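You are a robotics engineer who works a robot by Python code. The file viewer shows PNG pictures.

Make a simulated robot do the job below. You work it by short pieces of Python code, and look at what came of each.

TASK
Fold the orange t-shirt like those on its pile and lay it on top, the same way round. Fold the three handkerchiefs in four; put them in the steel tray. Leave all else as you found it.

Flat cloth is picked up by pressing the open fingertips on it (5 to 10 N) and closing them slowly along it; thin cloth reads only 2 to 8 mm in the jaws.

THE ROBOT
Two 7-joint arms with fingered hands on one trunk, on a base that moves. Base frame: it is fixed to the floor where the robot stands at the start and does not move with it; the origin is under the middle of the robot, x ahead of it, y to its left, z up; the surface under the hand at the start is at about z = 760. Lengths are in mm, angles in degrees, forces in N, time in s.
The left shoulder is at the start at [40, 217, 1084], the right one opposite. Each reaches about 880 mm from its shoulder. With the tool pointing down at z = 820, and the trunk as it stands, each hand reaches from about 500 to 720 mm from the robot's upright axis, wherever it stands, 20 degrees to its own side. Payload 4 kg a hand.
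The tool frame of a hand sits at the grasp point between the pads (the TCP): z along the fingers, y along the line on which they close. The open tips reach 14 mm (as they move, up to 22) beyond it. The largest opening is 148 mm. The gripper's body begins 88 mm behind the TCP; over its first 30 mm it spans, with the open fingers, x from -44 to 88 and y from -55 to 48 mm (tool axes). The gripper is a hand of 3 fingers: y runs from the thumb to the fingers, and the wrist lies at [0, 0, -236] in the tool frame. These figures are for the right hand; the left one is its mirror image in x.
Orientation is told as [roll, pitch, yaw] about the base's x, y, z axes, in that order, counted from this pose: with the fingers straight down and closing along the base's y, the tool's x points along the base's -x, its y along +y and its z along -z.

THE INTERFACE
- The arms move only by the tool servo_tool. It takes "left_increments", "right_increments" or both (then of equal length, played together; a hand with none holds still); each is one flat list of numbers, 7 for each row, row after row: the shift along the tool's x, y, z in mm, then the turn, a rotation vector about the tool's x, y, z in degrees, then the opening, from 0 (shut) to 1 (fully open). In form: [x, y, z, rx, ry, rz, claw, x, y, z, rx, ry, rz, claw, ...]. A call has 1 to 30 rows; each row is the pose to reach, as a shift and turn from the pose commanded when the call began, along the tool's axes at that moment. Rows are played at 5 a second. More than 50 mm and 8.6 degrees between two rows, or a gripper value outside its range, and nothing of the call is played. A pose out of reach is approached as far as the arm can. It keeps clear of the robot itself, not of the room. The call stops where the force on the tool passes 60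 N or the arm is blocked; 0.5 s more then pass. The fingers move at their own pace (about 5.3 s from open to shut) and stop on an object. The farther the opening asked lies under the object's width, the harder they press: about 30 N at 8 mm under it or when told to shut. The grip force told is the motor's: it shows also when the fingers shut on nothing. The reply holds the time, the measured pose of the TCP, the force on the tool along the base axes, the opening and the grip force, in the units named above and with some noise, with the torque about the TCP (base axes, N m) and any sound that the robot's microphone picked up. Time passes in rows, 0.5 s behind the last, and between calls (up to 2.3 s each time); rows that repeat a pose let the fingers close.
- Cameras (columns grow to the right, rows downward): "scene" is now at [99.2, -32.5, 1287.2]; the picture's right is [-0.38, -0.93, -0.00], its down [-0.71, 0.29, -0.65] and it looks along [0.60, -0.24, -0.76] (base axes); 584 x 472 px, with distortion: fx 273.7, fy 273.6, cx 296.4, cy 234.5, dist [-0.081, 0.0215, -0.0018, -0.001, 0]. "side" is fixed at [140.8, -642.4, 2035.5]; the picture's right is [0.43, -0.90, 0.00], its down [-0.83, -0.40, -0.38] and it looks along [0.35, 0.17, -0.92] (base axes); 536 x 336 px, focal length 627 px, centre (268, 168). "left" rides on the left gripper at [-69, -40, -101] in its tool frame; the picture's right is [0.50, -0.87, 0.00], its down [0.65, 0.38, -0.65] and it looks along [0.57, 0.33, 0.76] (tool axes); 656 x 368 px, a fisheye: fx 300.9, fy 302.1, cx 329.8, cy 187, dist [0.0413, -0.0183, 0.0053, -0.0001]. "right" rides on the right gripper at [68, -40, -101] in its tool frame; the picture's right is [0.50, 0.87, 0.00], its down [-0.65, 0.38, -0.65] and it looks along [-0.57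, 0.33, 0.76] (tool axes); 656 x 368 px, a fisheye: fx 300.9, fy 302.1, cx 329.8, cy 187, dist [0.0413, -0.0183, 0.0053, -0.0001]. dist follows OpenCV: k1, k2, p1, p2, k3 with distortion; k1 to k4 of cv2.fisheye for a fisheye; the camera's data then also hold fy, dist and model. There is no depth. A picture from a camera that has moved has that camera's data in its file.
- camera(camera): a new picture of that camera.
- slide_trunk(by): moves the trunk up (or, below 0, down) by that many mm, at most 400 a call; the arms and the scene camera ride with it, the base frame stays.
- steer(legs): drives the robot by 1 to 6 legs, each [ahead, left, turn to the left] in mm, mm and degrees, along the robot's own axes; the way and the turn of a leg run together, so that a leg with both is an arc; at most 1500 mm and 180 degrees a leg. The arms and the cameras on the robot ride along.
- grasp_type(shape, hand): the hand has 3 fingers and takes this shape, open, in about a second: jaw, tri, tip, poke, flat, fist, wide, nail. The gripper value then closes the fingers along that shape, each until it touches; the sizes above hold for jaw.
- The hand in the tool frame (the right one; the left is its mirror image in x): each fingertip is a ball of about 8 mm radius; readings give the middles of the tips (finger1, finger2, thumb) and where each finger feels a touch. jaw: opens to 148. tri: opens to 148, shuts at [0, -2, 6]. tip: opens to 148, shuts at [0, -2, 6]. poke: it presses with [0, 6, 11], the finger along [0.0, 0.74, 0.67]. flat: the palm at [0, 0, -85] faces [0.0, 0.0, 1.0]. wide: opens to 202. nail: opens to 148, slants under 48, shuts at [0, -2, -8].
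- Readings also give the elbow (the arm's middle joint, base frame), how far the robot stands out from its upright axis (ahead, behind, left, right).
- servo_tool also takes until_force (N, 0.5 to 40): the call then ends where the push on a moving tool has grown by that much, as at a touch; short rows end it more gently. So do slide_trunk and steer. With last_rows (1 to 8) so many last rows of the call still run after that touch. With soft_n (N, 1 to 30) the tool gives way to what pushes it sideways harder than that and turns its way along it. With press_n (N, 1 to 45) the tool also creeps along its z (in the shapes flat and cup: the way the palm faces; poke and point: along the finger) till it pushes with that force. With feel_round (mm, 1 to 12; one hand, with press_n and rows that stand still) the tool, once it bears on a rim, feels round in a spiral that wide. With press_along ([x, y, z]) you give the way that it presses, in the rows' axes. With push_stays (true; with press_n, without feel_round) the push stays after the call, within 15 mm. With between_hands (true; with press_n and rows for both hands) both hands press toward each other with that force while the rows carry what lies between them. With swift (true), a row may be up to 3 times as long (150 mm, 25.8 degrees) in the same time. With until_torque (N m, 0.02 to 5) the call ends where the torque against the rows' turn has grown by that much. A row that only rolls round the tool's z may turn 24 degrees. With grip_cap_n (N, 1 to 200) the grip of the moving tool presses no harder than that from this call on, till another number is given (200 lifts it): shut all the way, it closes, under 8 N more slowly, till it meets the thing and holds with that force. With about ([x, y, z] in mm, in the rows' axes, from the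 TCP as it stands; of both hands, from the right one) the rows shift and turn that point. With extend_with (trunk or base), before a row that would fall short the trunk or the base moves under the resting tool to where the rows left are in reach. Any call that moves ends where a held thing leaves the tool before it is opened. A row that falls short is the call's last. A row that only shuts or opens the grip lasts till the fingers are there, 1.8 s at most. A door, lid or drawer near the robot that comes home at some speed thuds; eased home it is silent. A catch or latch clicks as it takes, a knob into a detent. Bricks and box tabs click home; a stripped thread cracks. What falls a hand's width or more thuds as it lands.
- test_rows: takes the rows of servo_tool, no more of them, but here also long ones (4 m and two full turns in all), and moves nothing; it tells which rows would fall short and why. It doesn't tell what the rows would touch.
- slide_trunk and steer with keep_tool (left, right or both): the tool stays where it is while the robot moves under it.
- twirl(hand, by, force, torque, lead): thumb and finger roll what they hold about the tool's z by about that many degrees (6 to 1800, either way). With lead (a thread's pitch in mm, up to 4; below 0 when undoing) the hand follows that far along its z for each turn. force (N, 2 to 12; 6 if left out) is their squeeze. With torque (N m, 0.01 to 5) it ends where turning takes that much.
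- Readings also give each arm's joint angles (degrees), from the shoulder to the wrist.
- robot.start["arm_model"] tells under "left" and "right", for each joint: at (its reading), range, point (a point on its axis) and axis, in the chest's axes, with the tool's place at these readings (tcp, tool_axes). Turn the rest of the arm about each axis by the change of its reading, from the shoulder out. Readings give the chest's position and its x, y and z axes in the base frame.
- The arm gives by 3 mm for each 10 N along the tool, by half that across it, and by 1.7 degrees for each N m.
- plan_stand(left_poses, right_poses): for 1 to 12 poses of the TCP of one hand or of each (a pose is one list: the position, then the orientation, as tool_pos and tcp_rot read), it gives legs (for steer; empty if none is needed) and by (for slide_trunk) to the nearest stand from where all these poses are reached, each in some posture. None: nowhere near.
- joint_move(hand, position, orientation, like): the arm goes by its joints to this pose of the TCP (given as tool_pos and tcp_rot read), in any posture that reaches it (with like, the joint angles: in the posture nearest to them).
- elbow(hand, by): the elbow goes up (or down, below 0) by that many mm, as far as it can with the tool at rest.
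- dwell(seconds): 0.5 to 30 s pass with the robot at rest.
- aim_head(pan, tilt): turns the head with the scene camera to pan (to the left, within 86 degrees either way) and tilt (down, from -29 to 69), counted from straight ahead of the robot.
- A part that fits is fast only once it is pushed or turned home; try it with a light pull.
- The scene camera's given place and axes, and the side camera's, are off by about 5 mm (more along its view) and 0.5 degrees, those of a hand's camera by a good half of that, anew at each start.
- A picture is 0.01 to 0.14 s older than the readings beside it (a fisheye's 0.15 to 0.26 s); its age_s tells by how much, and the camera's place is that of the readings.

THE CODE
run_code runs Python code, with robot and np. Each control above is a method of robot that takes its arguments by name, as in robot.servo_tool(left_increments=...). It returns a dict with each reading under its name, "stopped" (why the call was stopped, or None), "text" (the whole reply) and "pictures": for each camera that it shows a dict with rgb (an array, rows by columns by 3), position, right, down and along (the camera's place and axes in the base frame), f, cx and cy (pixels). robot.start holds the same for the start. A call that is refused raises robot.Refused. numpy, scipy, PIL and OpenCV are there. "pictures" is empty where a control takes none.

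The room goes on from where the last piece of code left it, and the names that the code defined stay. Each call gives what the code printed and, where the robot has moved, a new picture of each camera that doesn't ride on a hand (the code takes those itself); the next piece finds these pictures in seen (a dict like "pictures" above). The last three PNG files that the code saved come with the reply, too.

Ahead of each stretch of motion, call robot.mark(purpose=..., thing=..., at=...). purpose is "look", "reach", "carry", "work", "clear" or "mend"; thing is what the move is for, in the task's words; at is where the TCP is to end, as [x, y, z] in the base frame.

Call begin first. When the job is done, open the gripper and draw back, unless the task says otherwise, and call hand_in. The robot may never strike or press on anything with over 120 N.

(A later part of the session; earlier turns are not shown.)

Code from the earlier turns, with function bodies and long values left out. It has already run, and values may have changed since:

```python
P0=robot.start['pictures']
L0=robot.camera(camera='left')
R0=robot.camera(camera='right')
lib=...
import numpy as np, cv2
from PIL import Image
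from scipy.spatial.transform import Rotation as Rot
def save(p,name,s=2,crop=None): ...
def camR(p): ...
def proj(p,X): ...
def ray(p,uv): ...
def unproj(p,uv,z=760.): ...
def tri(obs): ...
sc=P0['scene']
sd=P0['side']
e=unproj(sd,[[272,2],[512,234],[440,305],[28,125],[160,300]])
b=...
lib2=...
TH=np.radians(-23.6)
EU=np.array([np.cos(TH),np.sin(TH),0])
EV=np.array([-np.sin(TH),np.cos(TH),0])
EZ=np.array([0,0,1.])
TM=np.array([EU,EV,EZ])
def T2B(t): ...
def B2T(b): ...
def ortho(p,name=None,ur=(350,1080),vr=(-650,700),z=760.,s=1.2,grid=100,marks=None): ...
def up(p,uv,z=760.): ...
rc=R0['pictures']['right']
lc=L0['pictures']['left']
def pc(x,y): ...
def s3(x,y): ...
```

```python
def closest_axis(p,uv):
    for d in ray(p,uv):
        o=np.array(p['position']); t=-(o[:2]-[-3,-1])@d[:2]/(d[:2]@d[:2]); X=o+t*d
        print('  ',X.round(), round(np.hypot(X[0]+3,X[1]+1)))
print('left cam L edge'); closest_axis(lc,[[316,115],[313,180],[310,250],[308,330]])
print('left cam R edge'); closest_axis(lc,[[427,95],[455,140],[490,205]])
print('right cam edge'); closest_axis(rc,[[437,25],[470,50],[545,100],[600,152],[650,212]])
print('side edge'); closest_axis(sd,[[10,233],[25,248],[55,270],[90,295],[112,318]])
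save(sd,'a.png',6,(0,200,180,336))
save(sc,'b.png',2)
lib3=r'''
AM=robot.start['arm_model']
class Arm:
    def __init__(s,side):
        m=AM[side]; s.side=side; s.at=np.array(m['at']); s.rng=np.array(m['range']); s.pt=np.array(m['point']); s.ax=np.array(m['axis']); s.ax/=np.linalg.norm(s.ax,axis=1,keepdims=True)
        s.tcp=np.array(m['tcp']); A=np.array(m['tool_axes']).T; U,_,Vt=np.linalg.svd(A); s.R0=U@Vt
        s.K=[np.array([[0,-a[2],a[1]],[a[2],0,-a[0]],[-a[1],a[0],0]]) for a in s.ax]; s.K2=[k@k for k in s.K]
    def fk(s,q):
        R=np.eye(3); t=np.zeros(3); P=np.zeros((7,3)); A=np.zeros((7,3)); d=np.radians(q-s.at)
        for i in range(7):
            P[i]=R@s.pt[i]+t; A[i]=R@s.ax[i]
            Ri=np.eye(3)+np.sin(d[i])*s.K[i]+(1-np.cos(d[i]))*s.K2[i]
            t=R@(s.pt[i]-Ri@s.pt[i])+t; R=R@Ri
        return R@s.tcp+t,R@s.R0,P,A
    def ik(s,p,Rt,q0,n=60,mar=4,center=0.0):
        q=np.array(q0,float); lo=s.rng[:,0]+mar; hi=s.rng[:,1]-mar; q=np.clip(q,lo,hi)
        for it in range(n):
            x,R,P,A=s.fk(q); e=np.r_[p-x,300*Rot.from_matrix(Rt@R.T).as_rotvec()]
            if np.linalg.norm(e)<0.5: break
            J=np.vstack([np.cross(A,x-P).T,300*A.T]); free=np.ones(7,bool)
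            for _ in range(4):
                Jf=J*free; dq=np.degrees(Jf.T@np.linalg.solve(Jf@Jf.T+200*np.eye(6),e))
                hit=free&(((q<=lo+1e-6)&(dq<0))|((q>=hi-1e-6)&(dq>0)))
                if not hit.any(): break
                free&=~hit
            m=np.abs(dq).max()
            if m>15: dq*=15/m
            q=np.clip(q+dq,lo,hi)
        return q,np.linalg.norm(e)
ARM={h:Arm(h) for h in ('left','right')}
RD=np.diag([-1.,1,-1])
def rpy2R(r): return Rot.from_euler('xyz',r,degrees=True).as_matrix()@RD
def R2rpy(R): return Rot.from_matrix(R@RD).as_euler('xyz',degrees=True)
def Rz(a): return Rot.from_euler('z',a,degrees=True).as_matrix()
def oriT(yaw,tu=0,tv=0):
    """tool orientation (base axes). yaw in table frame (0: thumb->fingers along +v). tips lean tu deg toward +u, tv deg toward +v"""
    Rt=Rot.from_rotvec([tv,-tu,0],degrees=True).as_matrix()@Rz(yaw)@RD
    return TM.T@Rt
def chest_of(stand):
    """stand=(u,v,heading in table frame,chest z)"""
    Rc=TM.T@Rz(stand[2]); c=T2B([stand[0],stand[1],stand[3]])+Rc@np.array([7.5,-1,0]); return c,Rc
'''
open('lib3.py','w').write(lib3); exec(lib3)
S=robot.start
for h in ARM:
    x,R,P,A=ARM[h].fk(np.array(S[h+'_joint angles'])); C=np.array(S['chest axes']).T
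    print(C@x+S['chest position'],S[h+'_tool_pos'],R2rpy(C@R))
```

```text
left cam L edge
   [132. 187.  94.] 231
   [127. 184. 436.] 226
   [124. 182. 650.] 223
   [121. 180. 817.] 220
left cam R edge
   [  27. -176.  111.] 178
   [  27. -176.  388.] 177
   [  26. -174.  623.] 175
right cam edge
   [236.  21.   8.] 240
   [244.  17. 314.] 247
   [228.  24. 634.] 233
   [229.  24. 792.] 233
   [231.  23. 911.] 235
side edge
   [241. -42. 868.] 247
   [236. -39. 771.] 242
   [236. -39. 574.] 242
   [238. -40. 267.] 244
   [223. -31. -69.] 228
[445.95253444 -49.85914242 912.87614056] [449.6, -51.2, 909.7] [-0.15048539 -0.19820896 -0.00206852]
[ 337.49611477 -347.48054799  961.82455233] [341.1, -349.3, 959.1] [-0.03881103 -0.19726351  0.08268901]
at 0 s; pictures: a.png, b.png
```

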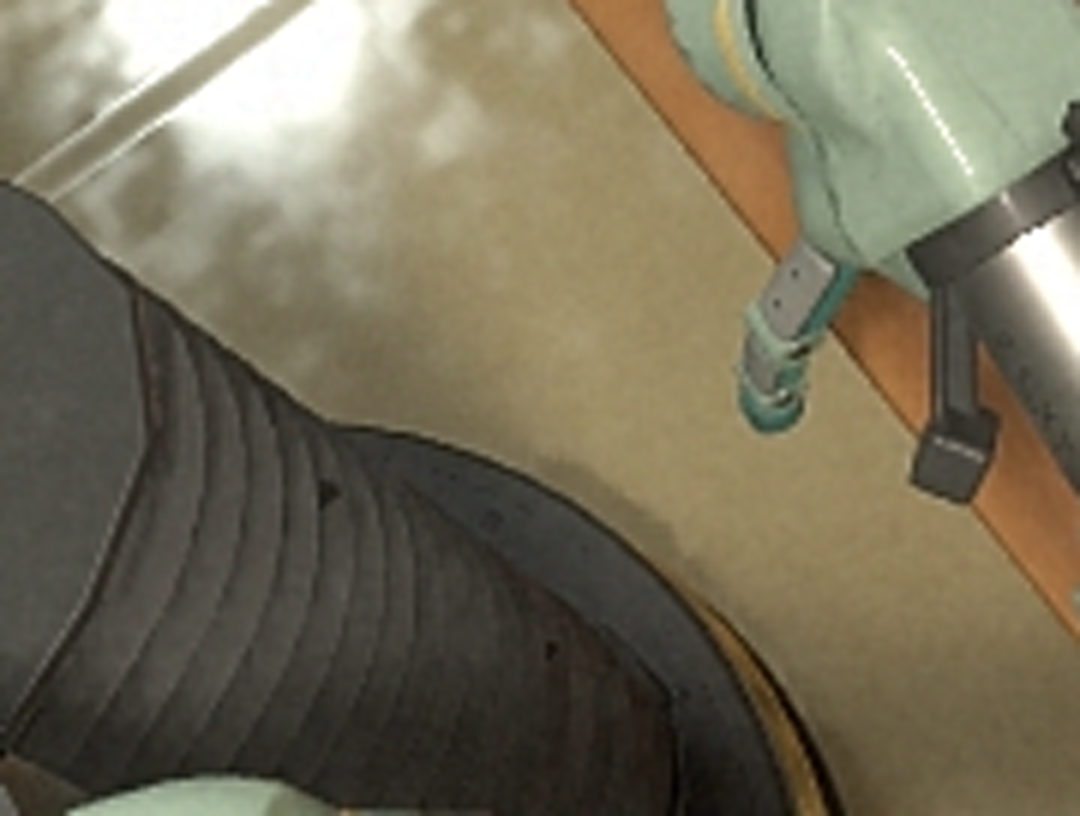

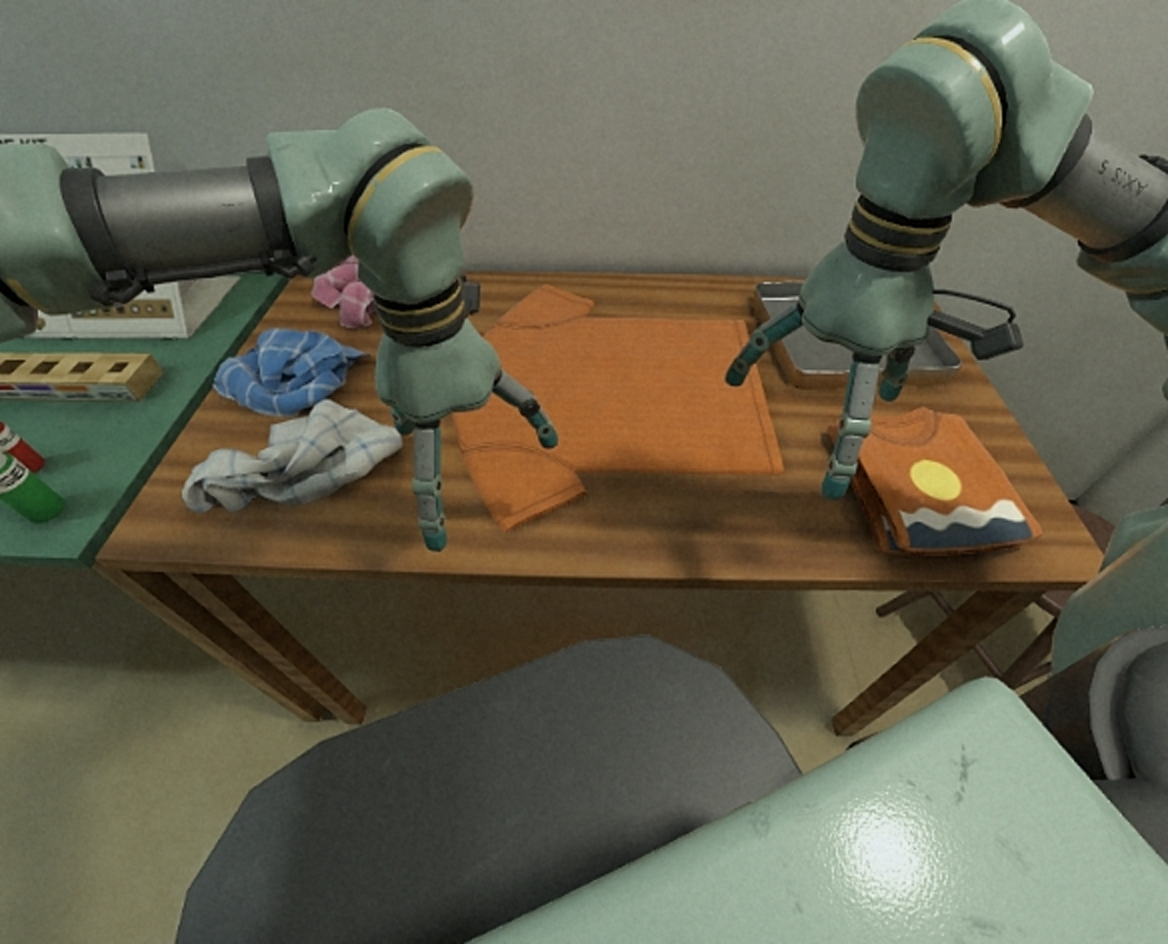

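```python
import inspect
print([m for m in dir(robot) if not m.startswith('_')])
lib4=r'''
ST=dict(robot.start)
def upd(r):
    for k,v in r.items():
        if k!='pictures': ST[k]=v
    return r
def pose(h): return np.array(ST[h+'_tool_pos'],float), rpy2R(ST[h+'_tcp_rot'])
def rel(p0,R0,p,R,g):
    return list(R0.T@(p-p0))+list(Rot.from_matrix(R0.T@R).as_rotvec(degrees=True))+[float(g)]
def cur_stand():
    x,y,hd=ST['robot x, y, heading']; t=B2T([x,y,0]); return (t[0],t[1],hd-np.degrees(TH),ST['chest position'][2])
def emul(stand,pT,R):
    """pose relative to a planned stand -> same pose relative to the present one"""
    c,Rc=chest_of(stand); c0,Rc0=chest_of(cur_stand())
    return c0+Rc0@Rc.T@(T2B(pT)-c), Rc0@Rc.T@R
def test_at(stand,**kw):
    a={}
    for h,L in kw.items():
        p0,R0=pose(h); rows=[]
        for pT,R in L:
            p,Rr=emul(stand,pT,R); rows+=rel(p0,R0,p,Rr,0.3)
        a[h+'_increments']=rows
    return robot.test_rows(**a)
'''
open('lib4.py','w').write(lib4); exec(lib4)
print(cur_stand())
rng=np.random.default_rng(0)
def sols(h,stand,pT,R,n=30):
    c,Rc=chest_of(stand); p=Rc.T@(T2B(pT)-c); Rt=Rc.T@R; A=ARM[h]; out=[]
    for i in range(n):
        q0=A.at+rng.normal(0,35,7)*(i>0); q,e=A.ik(p,Rt,q0)
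        if e<1: out.append(q)
    return np.array(out)
st=(0,0,0,1083)
for h,pT in [('left',(490,105,766)),('right',(578,-195,766)),('left',(330,105,766)),('right',(418,-195,766))]:
    for yaw in (-90,90):
        s=sols(h,st,pT,oriT(yaw)); print(h,pT,yaw,len(s)); print(s[:4].round())
r=test_at(st,left=[((490,105,850),oriT(-90)),((490,105,766),oriT(-90)),((330,105,790),oriT(-90)),((600,105,780),oriT(-90))],right=[((578,-195,850),oriT(-90)),((578,-195,766),oriT(-90)),((418,-195,790),oriT(-90)),((520,-195,780),oriT(-90))])
print(r)
```

```text
['Refused', 'start']
(np.float64(-2.4003405258303583), np.float64(-2.249081003444838), np.float64(23.700000000000003), 1082.8)
left (490, 105, 766) -90 29
[[  97.   24. -116.   99. -109.   78. -129.]
 [ 112.   12. -143.   99.  -80.   49. -126.]
 [  90.   26. -106.   99. -118.   88. -133.]
 [ 110.   14. -139.   99.  -85.   54. -126.]]
left (490, 105, 766) 90 29
[[  85.   27.  -98.   99. -125.   96.   43.]
 [  64.   25.  -67.   99. -160.  131.   19.]
 [  69.   26.  -74.   99. -150.  123.   26.]
 [  71.   27.  -78.   99. -146.  118.   30.]]
right (578, -195, 766) -90 2
[[  80.   31.  -89.   78. -129.  102. -165.]
 [  87.   30. -101.   78. -117.   92. -160.]]
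right (578, -195, 766) 90 29
[[  79.   31.  -86.   78. -131.  104.   14.]
 [  88.   30. -104.   78. -114.   90.   21.]
 [  74.   30.  -77.   78. -140.  112.    9.]
 [  68.   29.  -67.   78. -153.  121.    2.]]
left (330, 105, 766) -90 26
[[  98.   26. -119.  134. -125.   79.  -94.]
 [ 101.   24. -123.  134. -123.   74.  -91.]
 [  87.   30. -105.  134. -133.   96. -104.]
 [  87.   30. -105.  134. -133.   96. -104.]]
left (330, 105, 766) 90 27
[[  81.   31.  -99.  134. -137.  103.   71.]
 [ 108.   19. -132.  134. -119.   61.   96.]
 [ 107.   20. -130.  134. -120.   64.   94.]
 [  64.   31.  -78.  134. -155.  131.   51.]]
right (418, -195, 766) -90 0
[]
right (418, -195, 766) 90 27
[[  74.   45.  -85.  119. -138.  109.   39.]
 [  77.   45.  -90.  119. -135.  105.   41.]
 [  82.   45.  -96.  119. -131.   99.   45.]
 [  57.   42.  -62.  119. -158.  133.   20.]]
{'stopped': None, 'text': 'right hand would fall short: row 2, 3, 4 (row 2: joint 5, 7 at its end (1 is at the shoulder); short by 22.0 mm and 1.0 degrees; another posture of the arm reaches the last pose; with extend_with the robot looks for a place from which the rows are in reach)\nleft fingertips at the last pose, as now bent (base frame): [[637.0, 35.0, 775.0], [636.0, 177.0, 775.0], [514.0, 106.0, 775.0]]\nright fingertips at the last pose, as now bent (base frame): [[557.0, -123.0, 775.0], [557.0, -265.0, 775.0], [434.0, -194.0, 775.0]]', 'right hand would fall short': 'row 2, 3, 4 (row 2: joint 5, 7 at its end (1 is at the shoulder); short by 22.0 mm and 1.0 degrees; another posture of the arm reaches the last pose; with extend_with the robot looks for a place from which the rows are in reach)', 'left fingertips at the last pose, as now bent (base frame)': [[637.0, 35.0, 775.0], [636.0, 177.0, 775.0], [514.0, 106.0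, 775.0]], 'right fingertips at the last pose, as now bent (base frame)': [[557.0, -123.0, 775.0], [557.0, -265.0, 775.0], [434.0, -194.0, 775.0]], 'pictures': {}}
at 0 s; pictures: scene, side
```

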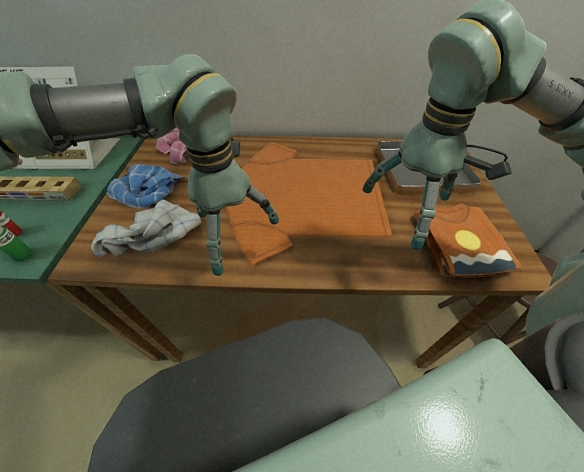

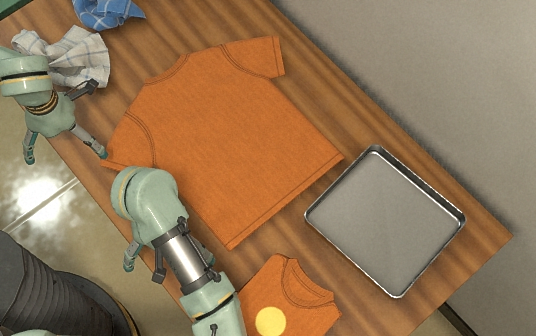

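```python
lib5=r'''
from scipy.spatial.transform import Slerp
from scipy.interpolate import PchipInterpolator
HANDS=('left','right')
CMD={}
GR={'left':1.0,'right':1.0}
def sync(hs=HANDS):
    for h in hs: CMD[h]=pose(h)
def tp(h): return B2T(ST[h+'_tool_pos'])
def yawT(h):
    y=TM@pose(h)[1][:,1]; return np.degrees(np.arctan2(-y[0],y[1]))
def rep(r=None):
    if r is not None and r.get('stopped'): print('STOPPED:',r['stopped'])
    if r is not None:
        for ln in r['text'].split('\n'):
            k=ln.split(':')[0]
            if not (k.startswith(('left_','right_')) and k.split('_',1)[1] in ('tool_pos','tcp_rot','wrist_force','torque','grip_width','grasp_force','shape','fingertips','joint angles','elbow')) and k not in ('time_s','trunk travel left (down, up)','robot x, y, heading','stands out','chest position','chest axes','head pan, tilt'): print('  |',ln)
    for h in HANDS:
        print(h[0].upper(),'T',tp(h).round(1),'yaw',round(yawT(h),1),'zT',(TM@pose(h)[1][:,2]).round(2),'F',B2T(ST[h+'_wrist_force']).round(1),'w',ST[h+'_grip_width'],'gf',ST[h+'_grasp_force'],'q',np.round(ST[h+'_joint angles']).astype(int).tolist())
    print('t',ST['time_s'],'stand',np.round(cur_stand(),1))
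def build(step=35,astep=7.5,ease=True,nmin=2,**W):
    """W[hand]=list of (pT,R,g) waypoints, equal counts; smooth path from the commanded pose. returns dense rows of (p,R,g)"""
    hs=list(W); n=len(W[hs[0]]); D={}
    for h in hs:
        P=[CMD[h][0]]+[T2B(w[0]) for w in W[h]]; Rs=[CMD[h][1]]+[w[1] for w in W[h]]; G=[GR[h]]+[w[2] for w in W[h]]
        D[h]=(np.array(P),Rot.from_matrix(np.array(Rs)),np.array(G,float))
    seg=np.zeros(n)+0.05
    for h in hs:
        P,Rs,G=D[h]
        seg=np.maximum(seg,np.linalg.norm(np.diff(P,axis=0),axis=1)/step)
        seg=np.maximum(seg,np.degrees((Rs[:-1].inv()*Rs[1:]).magnitude())/astep)
        seg=np.maximum(seg,np.abs(np.diff(G))/0.045)
    s=np.r_[0,np.cumsum(seg)]; N=max(nmin,int(np.ceil(s[-1]))+(2 if ease else 0))
    while True:
        w=np.ones(N)
        if ease and N>=4: w[0]=w[-1]=0.35; w[1]=w[-2]=0.75
        ss=np.minimum(np.cumsum(w)/w.sum()*s[-1],s[-1]); out={}; ok=True
        for h in hs:
            P,Rs,G=D[h]; Pt=T2B(PchipInterpolator(s,B2T(P))(ss)) if n>1 else P[0]+np.outer(ss/s[-1],P[1]-P[0])
            Rr=Slerp(s,Rs)(ss); g=np.interp(ss,s,G)
            if np.linalg.norm(np.diff(np.vstack([P[:1],Pt]),axis=0),axis=1).max()>49: ok=False
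            Ra=Rot.concatenate([Rs[0],Rr])
            if np.degrees((Ra[:-1].inv()*Ra[1:]).magnitude()).max()>8.4: ok=False
            out[h]=[(Pt[i],Rr[i].as_matrix(),g[i]) for i in range(N)]
        if ok: return out
        N+=1
def incs(rows,i0=0,i1=None):
    return {h+'_increments':[float(x) for r in rows[h][i0:i1] for x in rel(*CMD[h],*r)] for h in rows}
def test(rows):
    N=len(next(iter(rows.values()))); k=int(np.ceil(N/30))
    sub={h:rows[h][::-1][::k][::-1] for h in rows}
    r=robot.test_rows(**incs(sub)); t=[l for l in r['text'].split('\n') if 'fingertips at the last' not in l]
    print('test',N,'rows:',' / '.join(t)); return 'short' not in ' '.join(t).replace('no row would fall short','').replace('none would fall short','')
def play(rows,quiet=False,**kw):
    N=len(next(iter(rows.values()))); k=int(np.ceil(N/30)); b=np.linspace(0,N,k+1).round().astype(int)
    for i0,i1 in zip(b[:-1],b[1:]):
        r=upd(robot.servo_tool(**incs(rows,i0,i1),**kw))
        for h in rows: CMD[h]=(rows[h][i1-1][0],rows[h][i1-1][1]); GR[h]=float(rows[h][i1-1][2])
        dev=max(np.linalg.norm(CMD[h][0]-pose(h)[0]) for h in rows)
        if r['stopped'] or dev>8 or 'press_n' in kw or 'until_force' in kw:
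            if dev>8 and not ('press_n' in kw or 'until_force' in kw): print('DEV',dev)
            sync(list(rows))
            if r['stopped'] or dev>8: break
    if not quiet: rep(r)
    return r
def mark(purpose,thing,pT): robot.mark(purpose=purpose,thing=thing,at=[float(x) for x in T2B(pT).round(1)])
def cam(n): return robot.camera(camera=n)['pictures'][n]
def go_stand(u,v,hd,**kw):
    u0,v0,h0,_=cur_stand(); d=np.array([u-u0,v-v0]); a=np.radians(hd-h0); m=np.radians(h0)+a/2
    k=1 if abs(a)<1e-6 else (a/2)/np.sin(a/2)
    leg=[float(k*(d[0]*np.cos(m)+d[1]*np.sin(m))),float(k*(-d[0]*np.sin(m)+d[1]*np.cos(m))),float(hd-h0)]
    r=upd(robot.steer(legs=[leg],**kw)); sync(); rep(r); return r
'''
open('lib5.py','w').write(lib5); exec(lib5)
sync()
PL=np.array([504,93,0.]); PR=np.array([576,-182,0.])
mark('reach','orange t-shirt',PL+[0,0,800])
go_stand(10,-30,0)
r=upd(robot.aim_head(pan=0,tilt=52)); sync()
rows=build(left=[(PL+[-5,0,850],oriT(100),0.42),(PL+[0,0,800],oriT(122),0.35)],right=[(PR+[-15,0,860],oriT(75),0.42),(PR+[0,0,800],oriT(90),0.35)])
test(rows)
```

```text
L T [461.1 -81.8 909.9] yaw -0.2 zT [-0.  0. -1.] F [-0.3  0.9  0. ] w 147.8 gf 0.0 q [105, 6, -98, 94, -106, 100, -35]
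R T [ 351.7 -380.1  958.8] yaw -0.2 zT [-0.    0.01 -1.  ] F [ 0.2 -0.2 -0.1] w 147.8 gf 0.0 q [89, 72, -63, 128, -129, 142, 94]
t 1.5 stand [ 1.0600e+01 -2.7300e+01 -2.0000e-01  1.0829e+03]
test 19 rows: every row is in reach
at 3 s; pictures: scene, side
```

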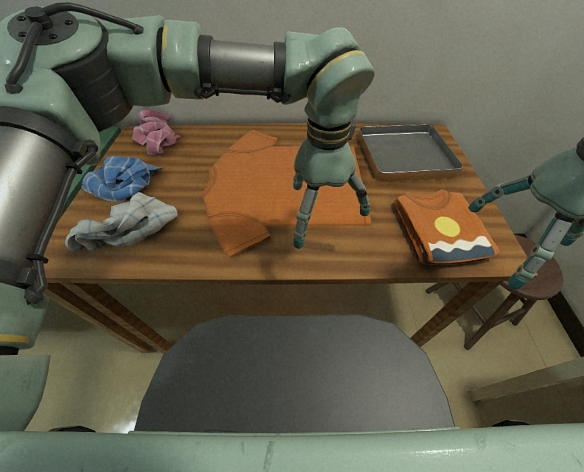

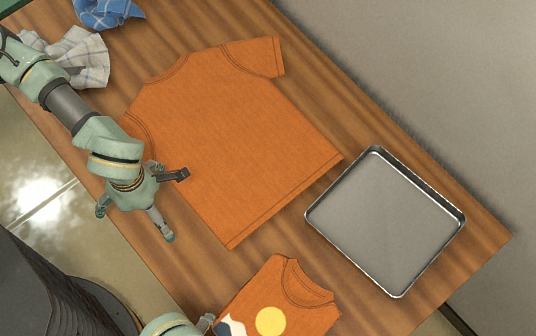

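```python
np.set_printoptions(suppress=True,linewidth=160)
S1=dict(seen); rc1=cam('right')
mark('reach','orange t-shirt',PL+[0,0,800])
r=play(rows)
print(ST['left_fingertips'],ST['right_fingertips'])
def tips(h):
    p,R=pose(h); return B2T(p+np.array(ST[h+'_fingertips'])@R.T)
print(tips('left').round(),tips('right').round())
lc=cam('left'); rc=cam('right')
a=ortho(lc,None,ur=(420,620),vr=(-10,210),z=762,s=3,grid=50,marks=tips('left'))
b=ortho(rc,None,ur=(480,680),vr=(-300,-80),z=762,s=3,grid=50,marks=tips('right'))
save(np.hstack([a,b]),'a.png',1); save(np.hstack([lc['rgb'],rc['rgb']]),'b.png',1)
a=ortho(S1['scene'],None,ur=(380,700),vr=(-560,-240),z=792,s=2,grid=50)
b=ortho(rc1,None,ur=(380,700),vr=(-560,-240),z=792,s=2,grid=50)
save(np.hstack([a,b]),'c.png',1)
```

```text
| left joints allow a turn about the tool's z of: [250.0, -120.0]
  | right joints allow a turn about the tool's z of: [170.0, -200.0]
L T [502.8  94.2 801.2] yaw 122.0 zT [-0. -0. -1.] F [0.9 0.5 0.2] w 51.6 gf 0.0 q [87, 31, -94, 102, -125, 102, 72]
R T [ 574.9 -180.4  801.3] yaw 89.8 zT [-0. -0. -1.] F [ 0.5 -0.2  0.4] w 51.1 gf 0.0 q [84, 28, -88, 83, -130, 108, 21]
t 7.8 stand [  10.5  -27.3   -0.2 1082.8]
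[[-30.1, 16.7, 6.7], [30.1, 16.6, 5.7], [-0.2, -32.9, 5.7]] [[29.2, 17.3, 6.3], [-29.5, 16.7, 6.0], [-0.1, -34.1, 6.3]]
[[473. 111. 795.]
 [505.  60. 796.]
 [531. 112. 795.]] [[ 558. -210.  795.]
 [ 558. -151.  795.]
 [ 609. -180.  795.]]
Traceback (most recent call last):
  File "code8", line 11, in <module>
    a=ortho(lc,None,ur=(420,620),vr=(-10,210),z=762,s=3,grid=50,marks=tips('left'))
ValueError: The truth value of an array with more than one element is ambiguous. Use a.any() or a.all()
at 8 s; pictures: scene, side
```

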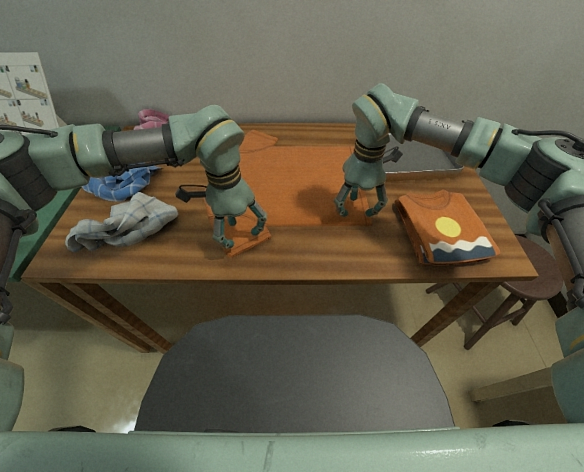

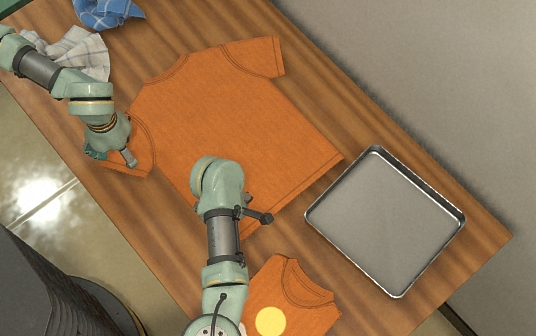

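```python
lib2=lib2.replace("if marks:","if marks is not None:"); exec(lib2)
a=ortho(lc,None,ur=(420,620),vr=(-10,210),z=762,s=3,grid=50,marks=tips('left'))
b=ortho(rc,None,ur=(480,680),vr=(-300,-80),z=762,s=3,grid=50,marks=tips('right'))
save(np.hstack([a,b]),'a.png',1); save(np.hstack([lc['rgb'],rc['rgb']]),'b.png',1)
a=ortho(S1['scene'],None,ur=(380,700),vr=(-560,-240),z=792,s=2,grid=50)
b=ortho(rc1,None,ur=(380,700),vr=(-560,-240),z=792,s=2,grid=50)
save(np.hstack([a,b]),'c.png',1)
```

```text
at 8 s; pictures: a.png, b.png, c.png
```

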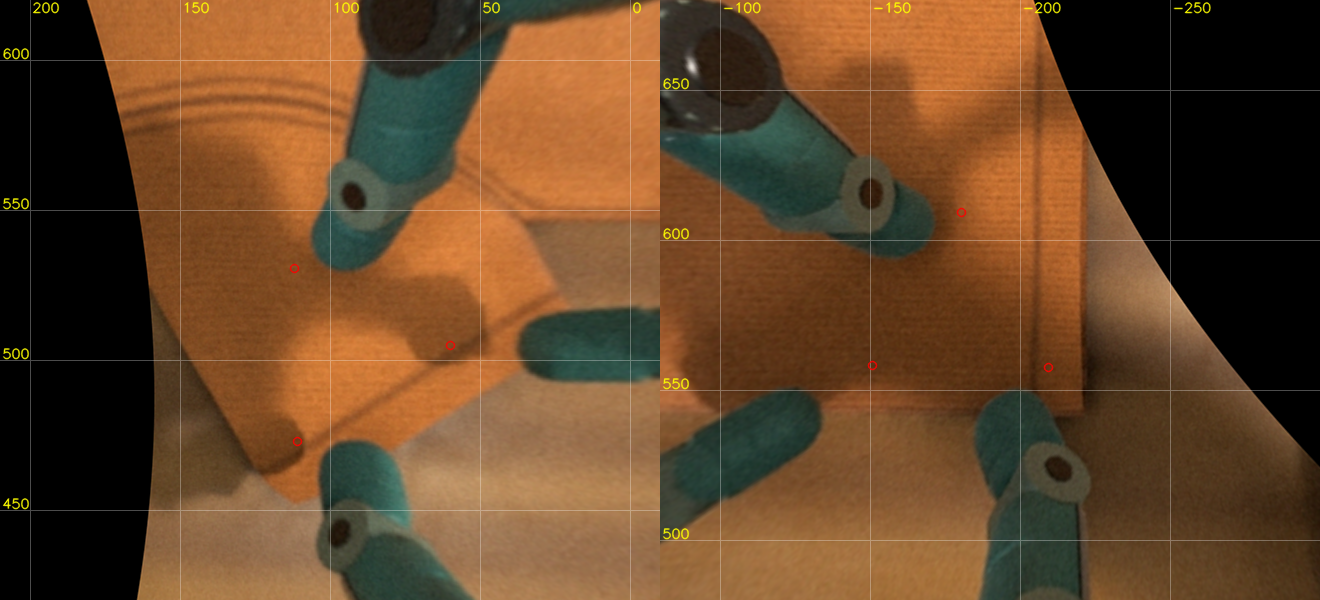

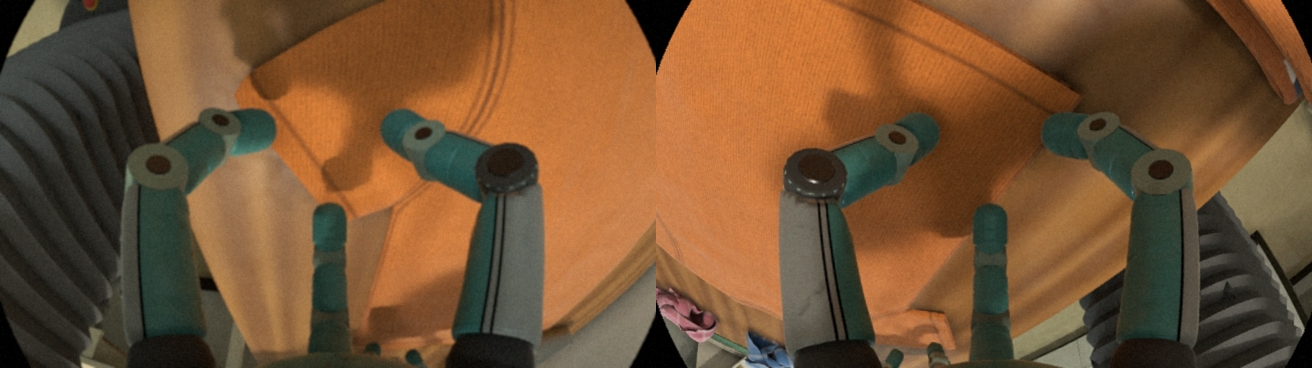

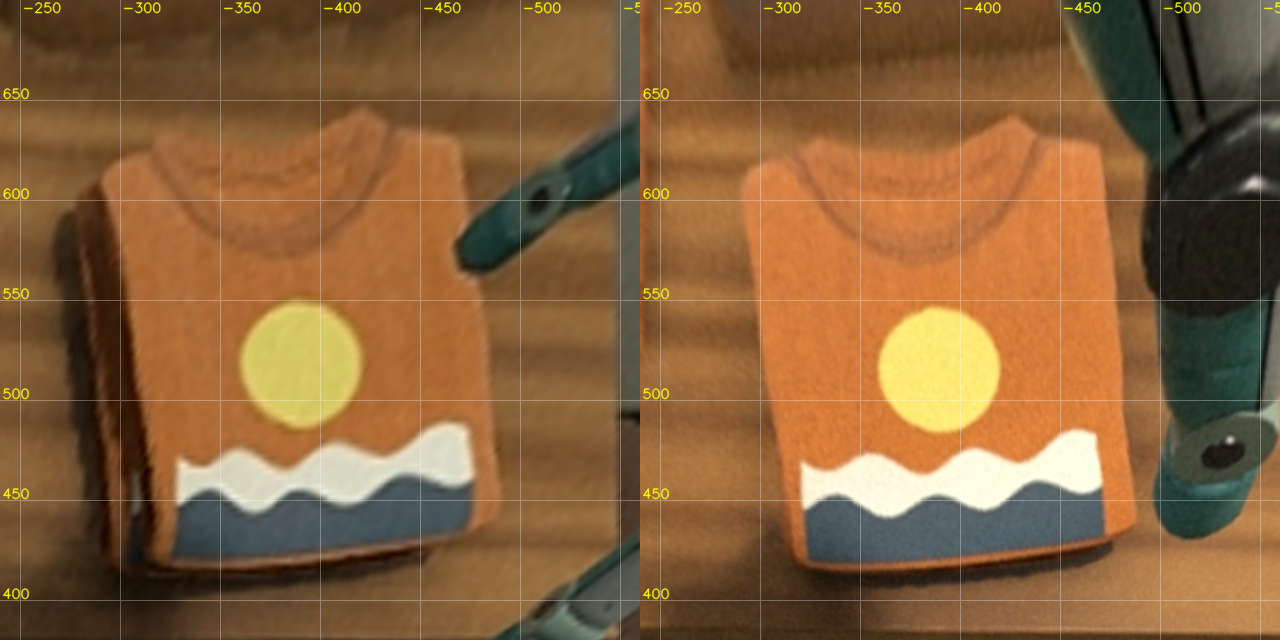

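```python
mark('reach','orange t-shirt',PL+[0,0,778])
def still(n,hs,dz=0): return {h:[(CMD[h][0]+[0,0,dz],CMD[h][1],GR[h])]*n for h in hs}
def cat(*R): return {h:sum((r[h] for r in R),[]) for h in R[0]}
rows=cat(still(1,HANDS,-6),still(1,HANDS,-11),still(5,HANDS,-13))
r=play(rows,press_n=7)
print(tips('left').round(1),tips('right').round(1))
```

```text
| left_mean force: [0.4, 1.06, 4.13]
  | right_mean force: [-0.07, -0.42, 3.58]
  | left joints allow a turn about the tool's z of: [250.0, -120.0]
  | right joints allow a turn about the tool's z of: [170.0, -200.0]
L T [502.6  94.1 776.7] yaw 122.1 zT [-0. -0. -1.] F [-0.5  1.5  7.8] w 52.3 gf 0.2 q [84, 30, -95, 101, -127, 100, 72]
R T [ 575.5 -180.5  775.9] yaw 89.8 zT [-0. -0. -1.] F [-0.4 -0.8  9.4] w 52.2 gf 0.1 q [81, 27, -88, 82, -131, 105, 21]
t 9.6 stand [  10.5  -27.3   -0.2 1083. ]
[[472.4 110.7 770. ]
 [504.5  59.7 771.2]
 [531.  112.3 770.4]] [[ 558.1 -209.7  769.7]
 [ 558.3 -151.8  770.9]
 [ 609.6 -180.5  769.6]]
at 10 s; pictures: scene, side
```

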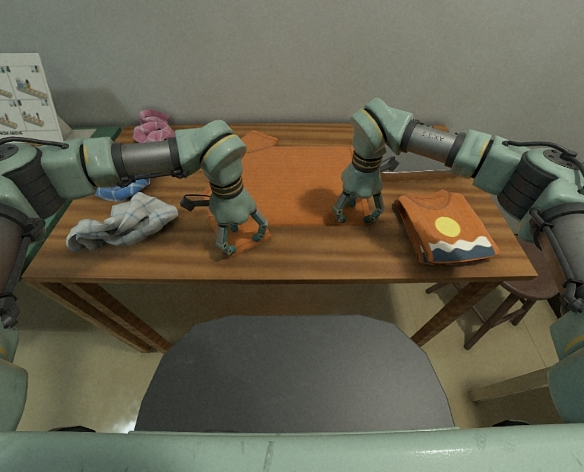

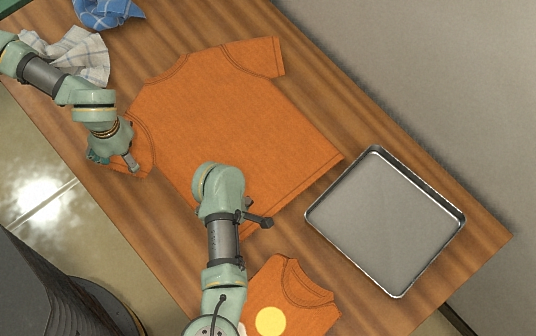

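```python
def closing(hs,n=10,shift=None,hold=2):
    out={}
    for h in hs:
        s=np.zeros(3) if shift is None else T2B(shift[h])
        out[h]=[(CMD[h][0]+s*min(1,(i+1)/n),CMD[h][1],GR[h]*max(0,1-(i+1)/n)) for i in range(n+hold)]
    return out
r=play(closing(HANDS),press_n=7)
print(tips('left').round(1),tips('right').round(1))
def hands(name='h.png',s=1.3):
    global lc,rc
    lc=cam('left'); rc=cam('right'); save(np.hstack([lc['rgb'],rc['rgb']]),name,s)
hands()
```

```text
| left_mean force: [0.13, 0.64, 6.43]
  | right_mean force: [0.51, -0.4, 6.56]
  | left joints allow a turn about the tool's z of: [250.0, -120.0]
  | right joints allow a turn about the tool's z of: [170.0, -200.0]
L T [503.5  93.8 773. ] yaw 122.1 zT [ 0. -0. -1.] F [-0.2  1.1  6.4] w 17.9 gf 30.1 q [84, 30, -95, 101, -127, 100, 72]
R T [ 575.6 -180.7  772.6] yaw 89.8 zT [ 0. -0. -1.] F [ 1.3 -0.9  7.4] w 16.8 gf 30.1 q [81, 27, -88, 82, -131, 105, 21]
t 14.8 stand [  10.5  -27.3   -0.2 1082.9]
[[496.3  98.8 771.1]
 [504.3  85.2 770.8]
 [511.8  99.3 771. ]] [[ 571.5 -186.9  771. ]
 [ 573.  -173.8  770.9]
 [ 585.1 -180.6  770.7]]
at 15 s; pictures: scene, side, h.png
```

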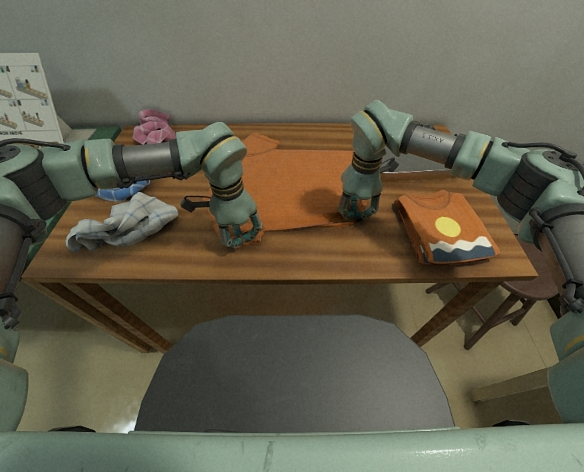

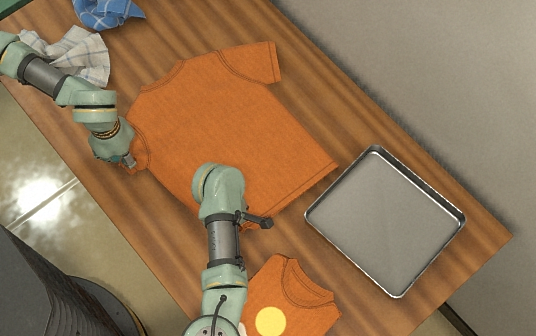

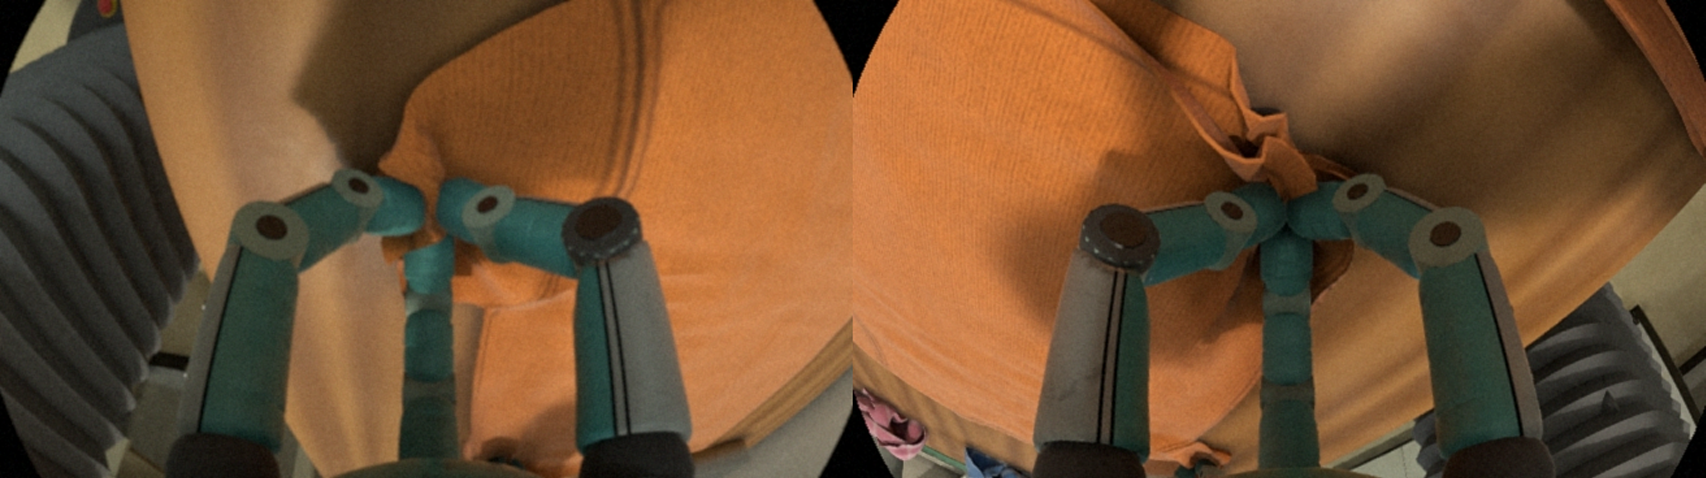

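```python
mark('work','orange t-shirt',[495,93,805])
rows=build(step=10,left=[([497,93,805],oriT(122),0)],right=[([570,-181,805],oriT(90),0)])
r=play(rows)
print(tips('left').round(1),tips('right').round(1))
hands()
def views(ur=(350,1050),vr=(-350,350),z=762,s=1.2,name='v.png',grid=50):
    global sc,sd
    sc=cam('scene'); sd=cam('side')
    save(np.hstack([ortho(sc,None,ur,vr,z,s,grid),ortho(sd,None,ur,vr,z,s,grid)]),name,1)
views()
```

```text
| left joints allow a turn about the tool's z of: [250.0, -120.0]
  | right joints allow a turn about the tool's z of: [170.0, -200.0]
L T [496.2  93.4 801.2] yaw 122.0 zT [-0.    0.01 -1.  ] F [ 0.1  0.8 -0.8] w 17.9 gf 29.6 q [87, 31, -94, 103, -126, 103, 73]
R T [ 569.7 -181.4  801. ] yaw 90.2 zT [-0.  0. -1.] F [0.3 0.1 0. ] w 16.6 gf 29.9 q [84, 29, -88, 85, -130, 108, 21]
t 16.4 stand [  10.5  -27.3   -0.2 1082.8]
[[489.   98.3 799.4]
 [497.   84.8 798.9]
 [504.5  98.8 799.2]] [[ 565.6 -187.6  799.4]
 [ 567.  -174.5  799.3]
 [ 579.2 -181.3  799.1]]
at 17 s; pictures: scene, side, h.png, v.png
```

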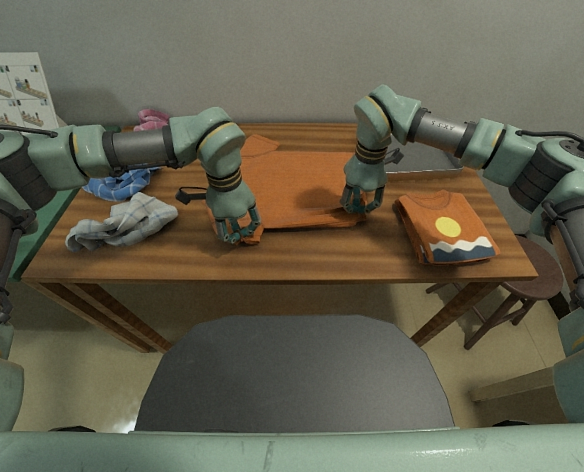

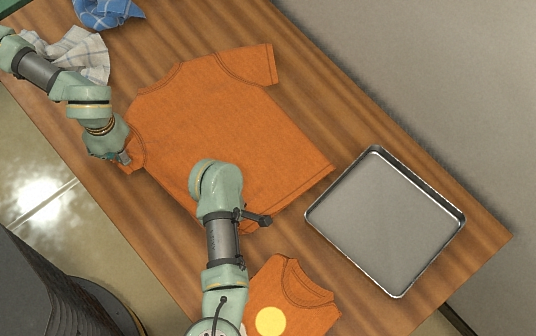

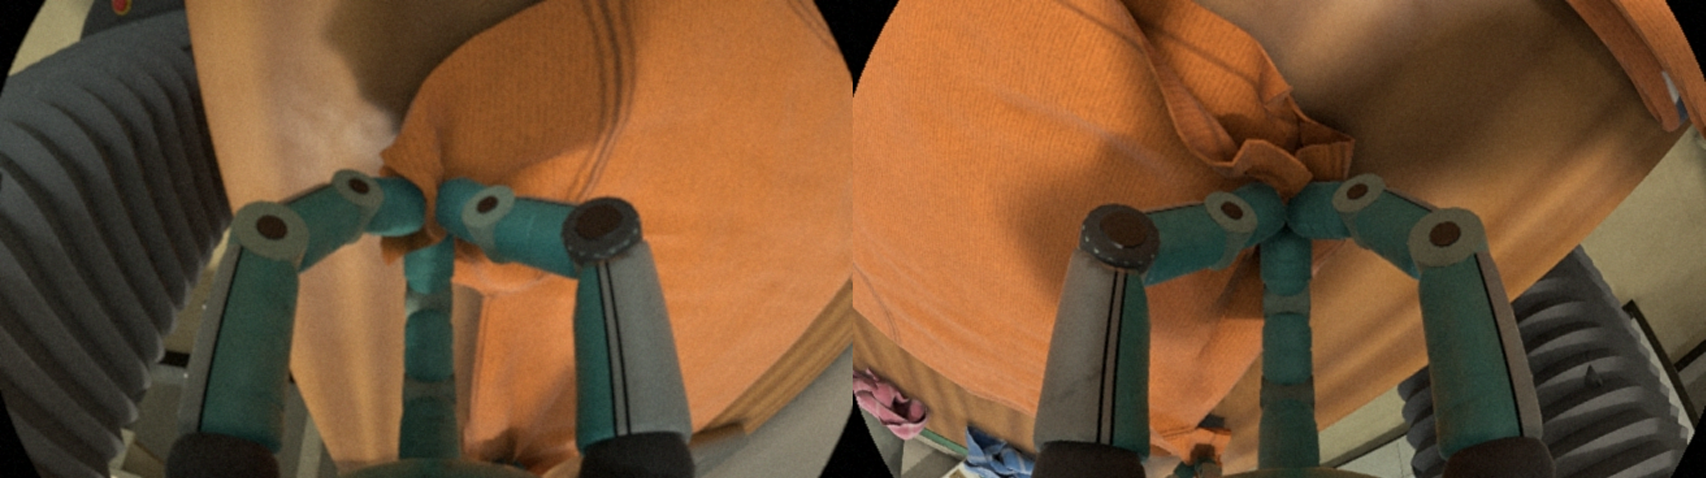

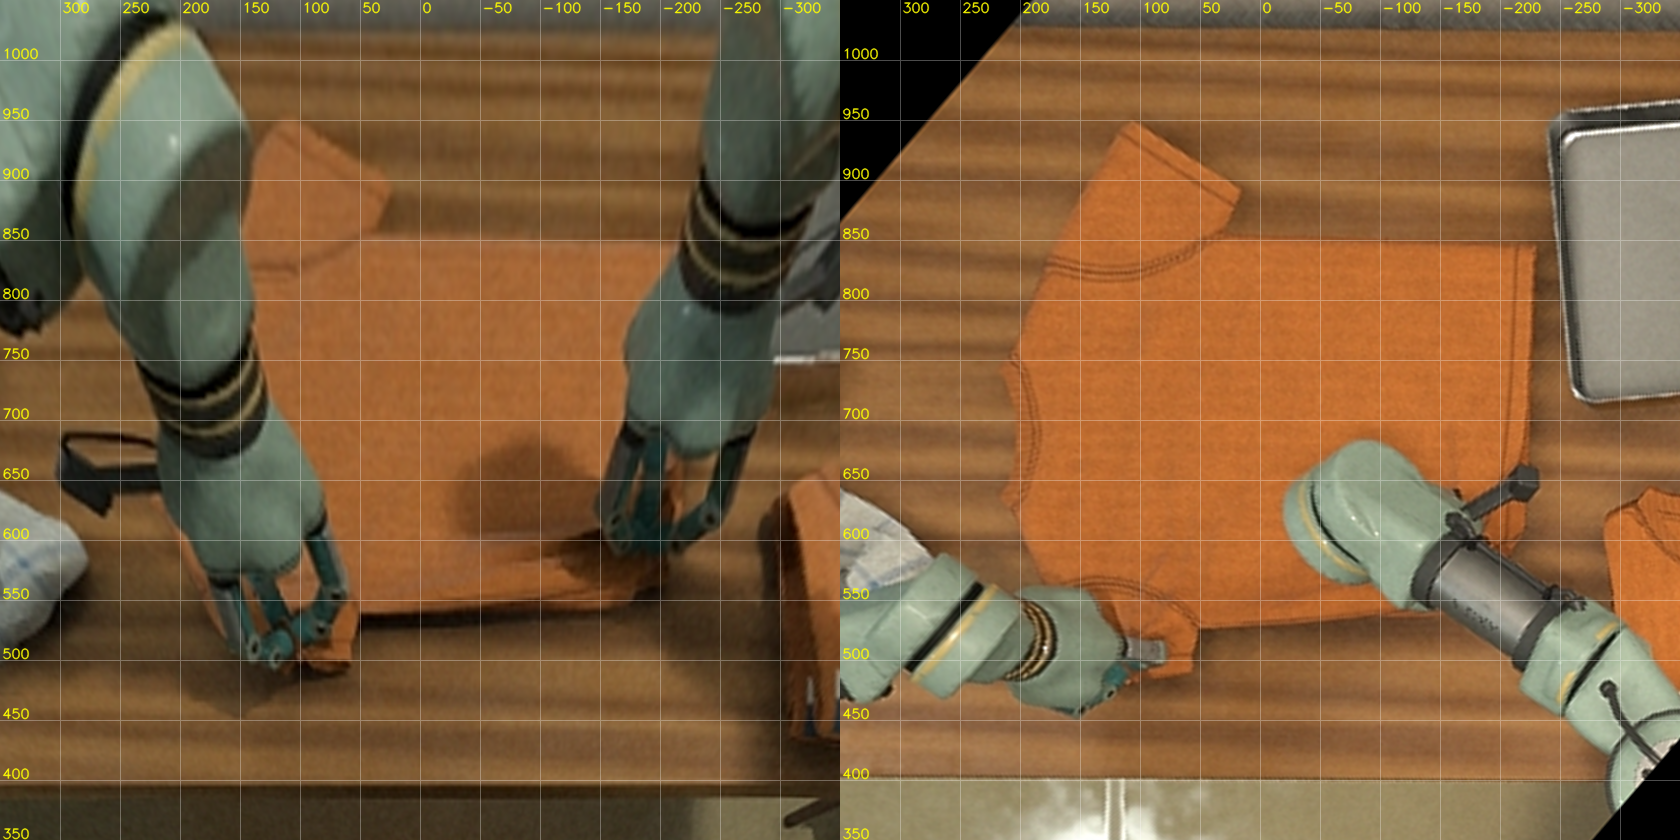

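```python
sync()
mark('work','orange t-shirt',[530,92,852])
rows1=build(step=22,left=[([376,89,799],oriT(122),0)],right=[([448,-176,793],oriT(90),0)])
c0=dict(CMD)
for h in HANDS: CMD[h]=rows1[h][-1][:2]
rows2=build(step=20,left=[([415,90,848],oriT(110),0),([475,91,868],oriT(92),0),([530,92,852],oriT(75),0)],
            right=[([462,-176,796],oriT(90,-6),0),([478,-177,797],oriT(90,-14),0),([493,-178,795],oriT(90,-22),0)])
CMD.update(c0)
rows=cat(rows1,rows2)
if test(rows):
    r=play(rows); hands(); views(ur=(300,900))
```

```text
test 20 rows: every row is in reach
  | left joints allow a turn about the tool's z of: [190.0, -180.0]
  | right joints allow a turn about the tool's z of: [180.0, -180.0]
L T [530.   91.7 852.1] yaw 75.0 zT [ 0.01 -0.   -1.  ] F [-0.1  0.7  0.2] w 17.8 gf 30.1 q [97, 29, -99, 96, -116, 100, 21]
R T [ 493.2 -177.6  795.5] yaw 90.2 zT [-0.37  0.   -0.93] F [0.4 1.1 0.8] w 16.6 gf 29.9 q [84, 27, -92, 80, -118, 120, 13]
t 21.3 stand [  10.5  -27.3   -0.2 1082.8]
at 21 s; pictures: scene, side, h.png, v.png
```

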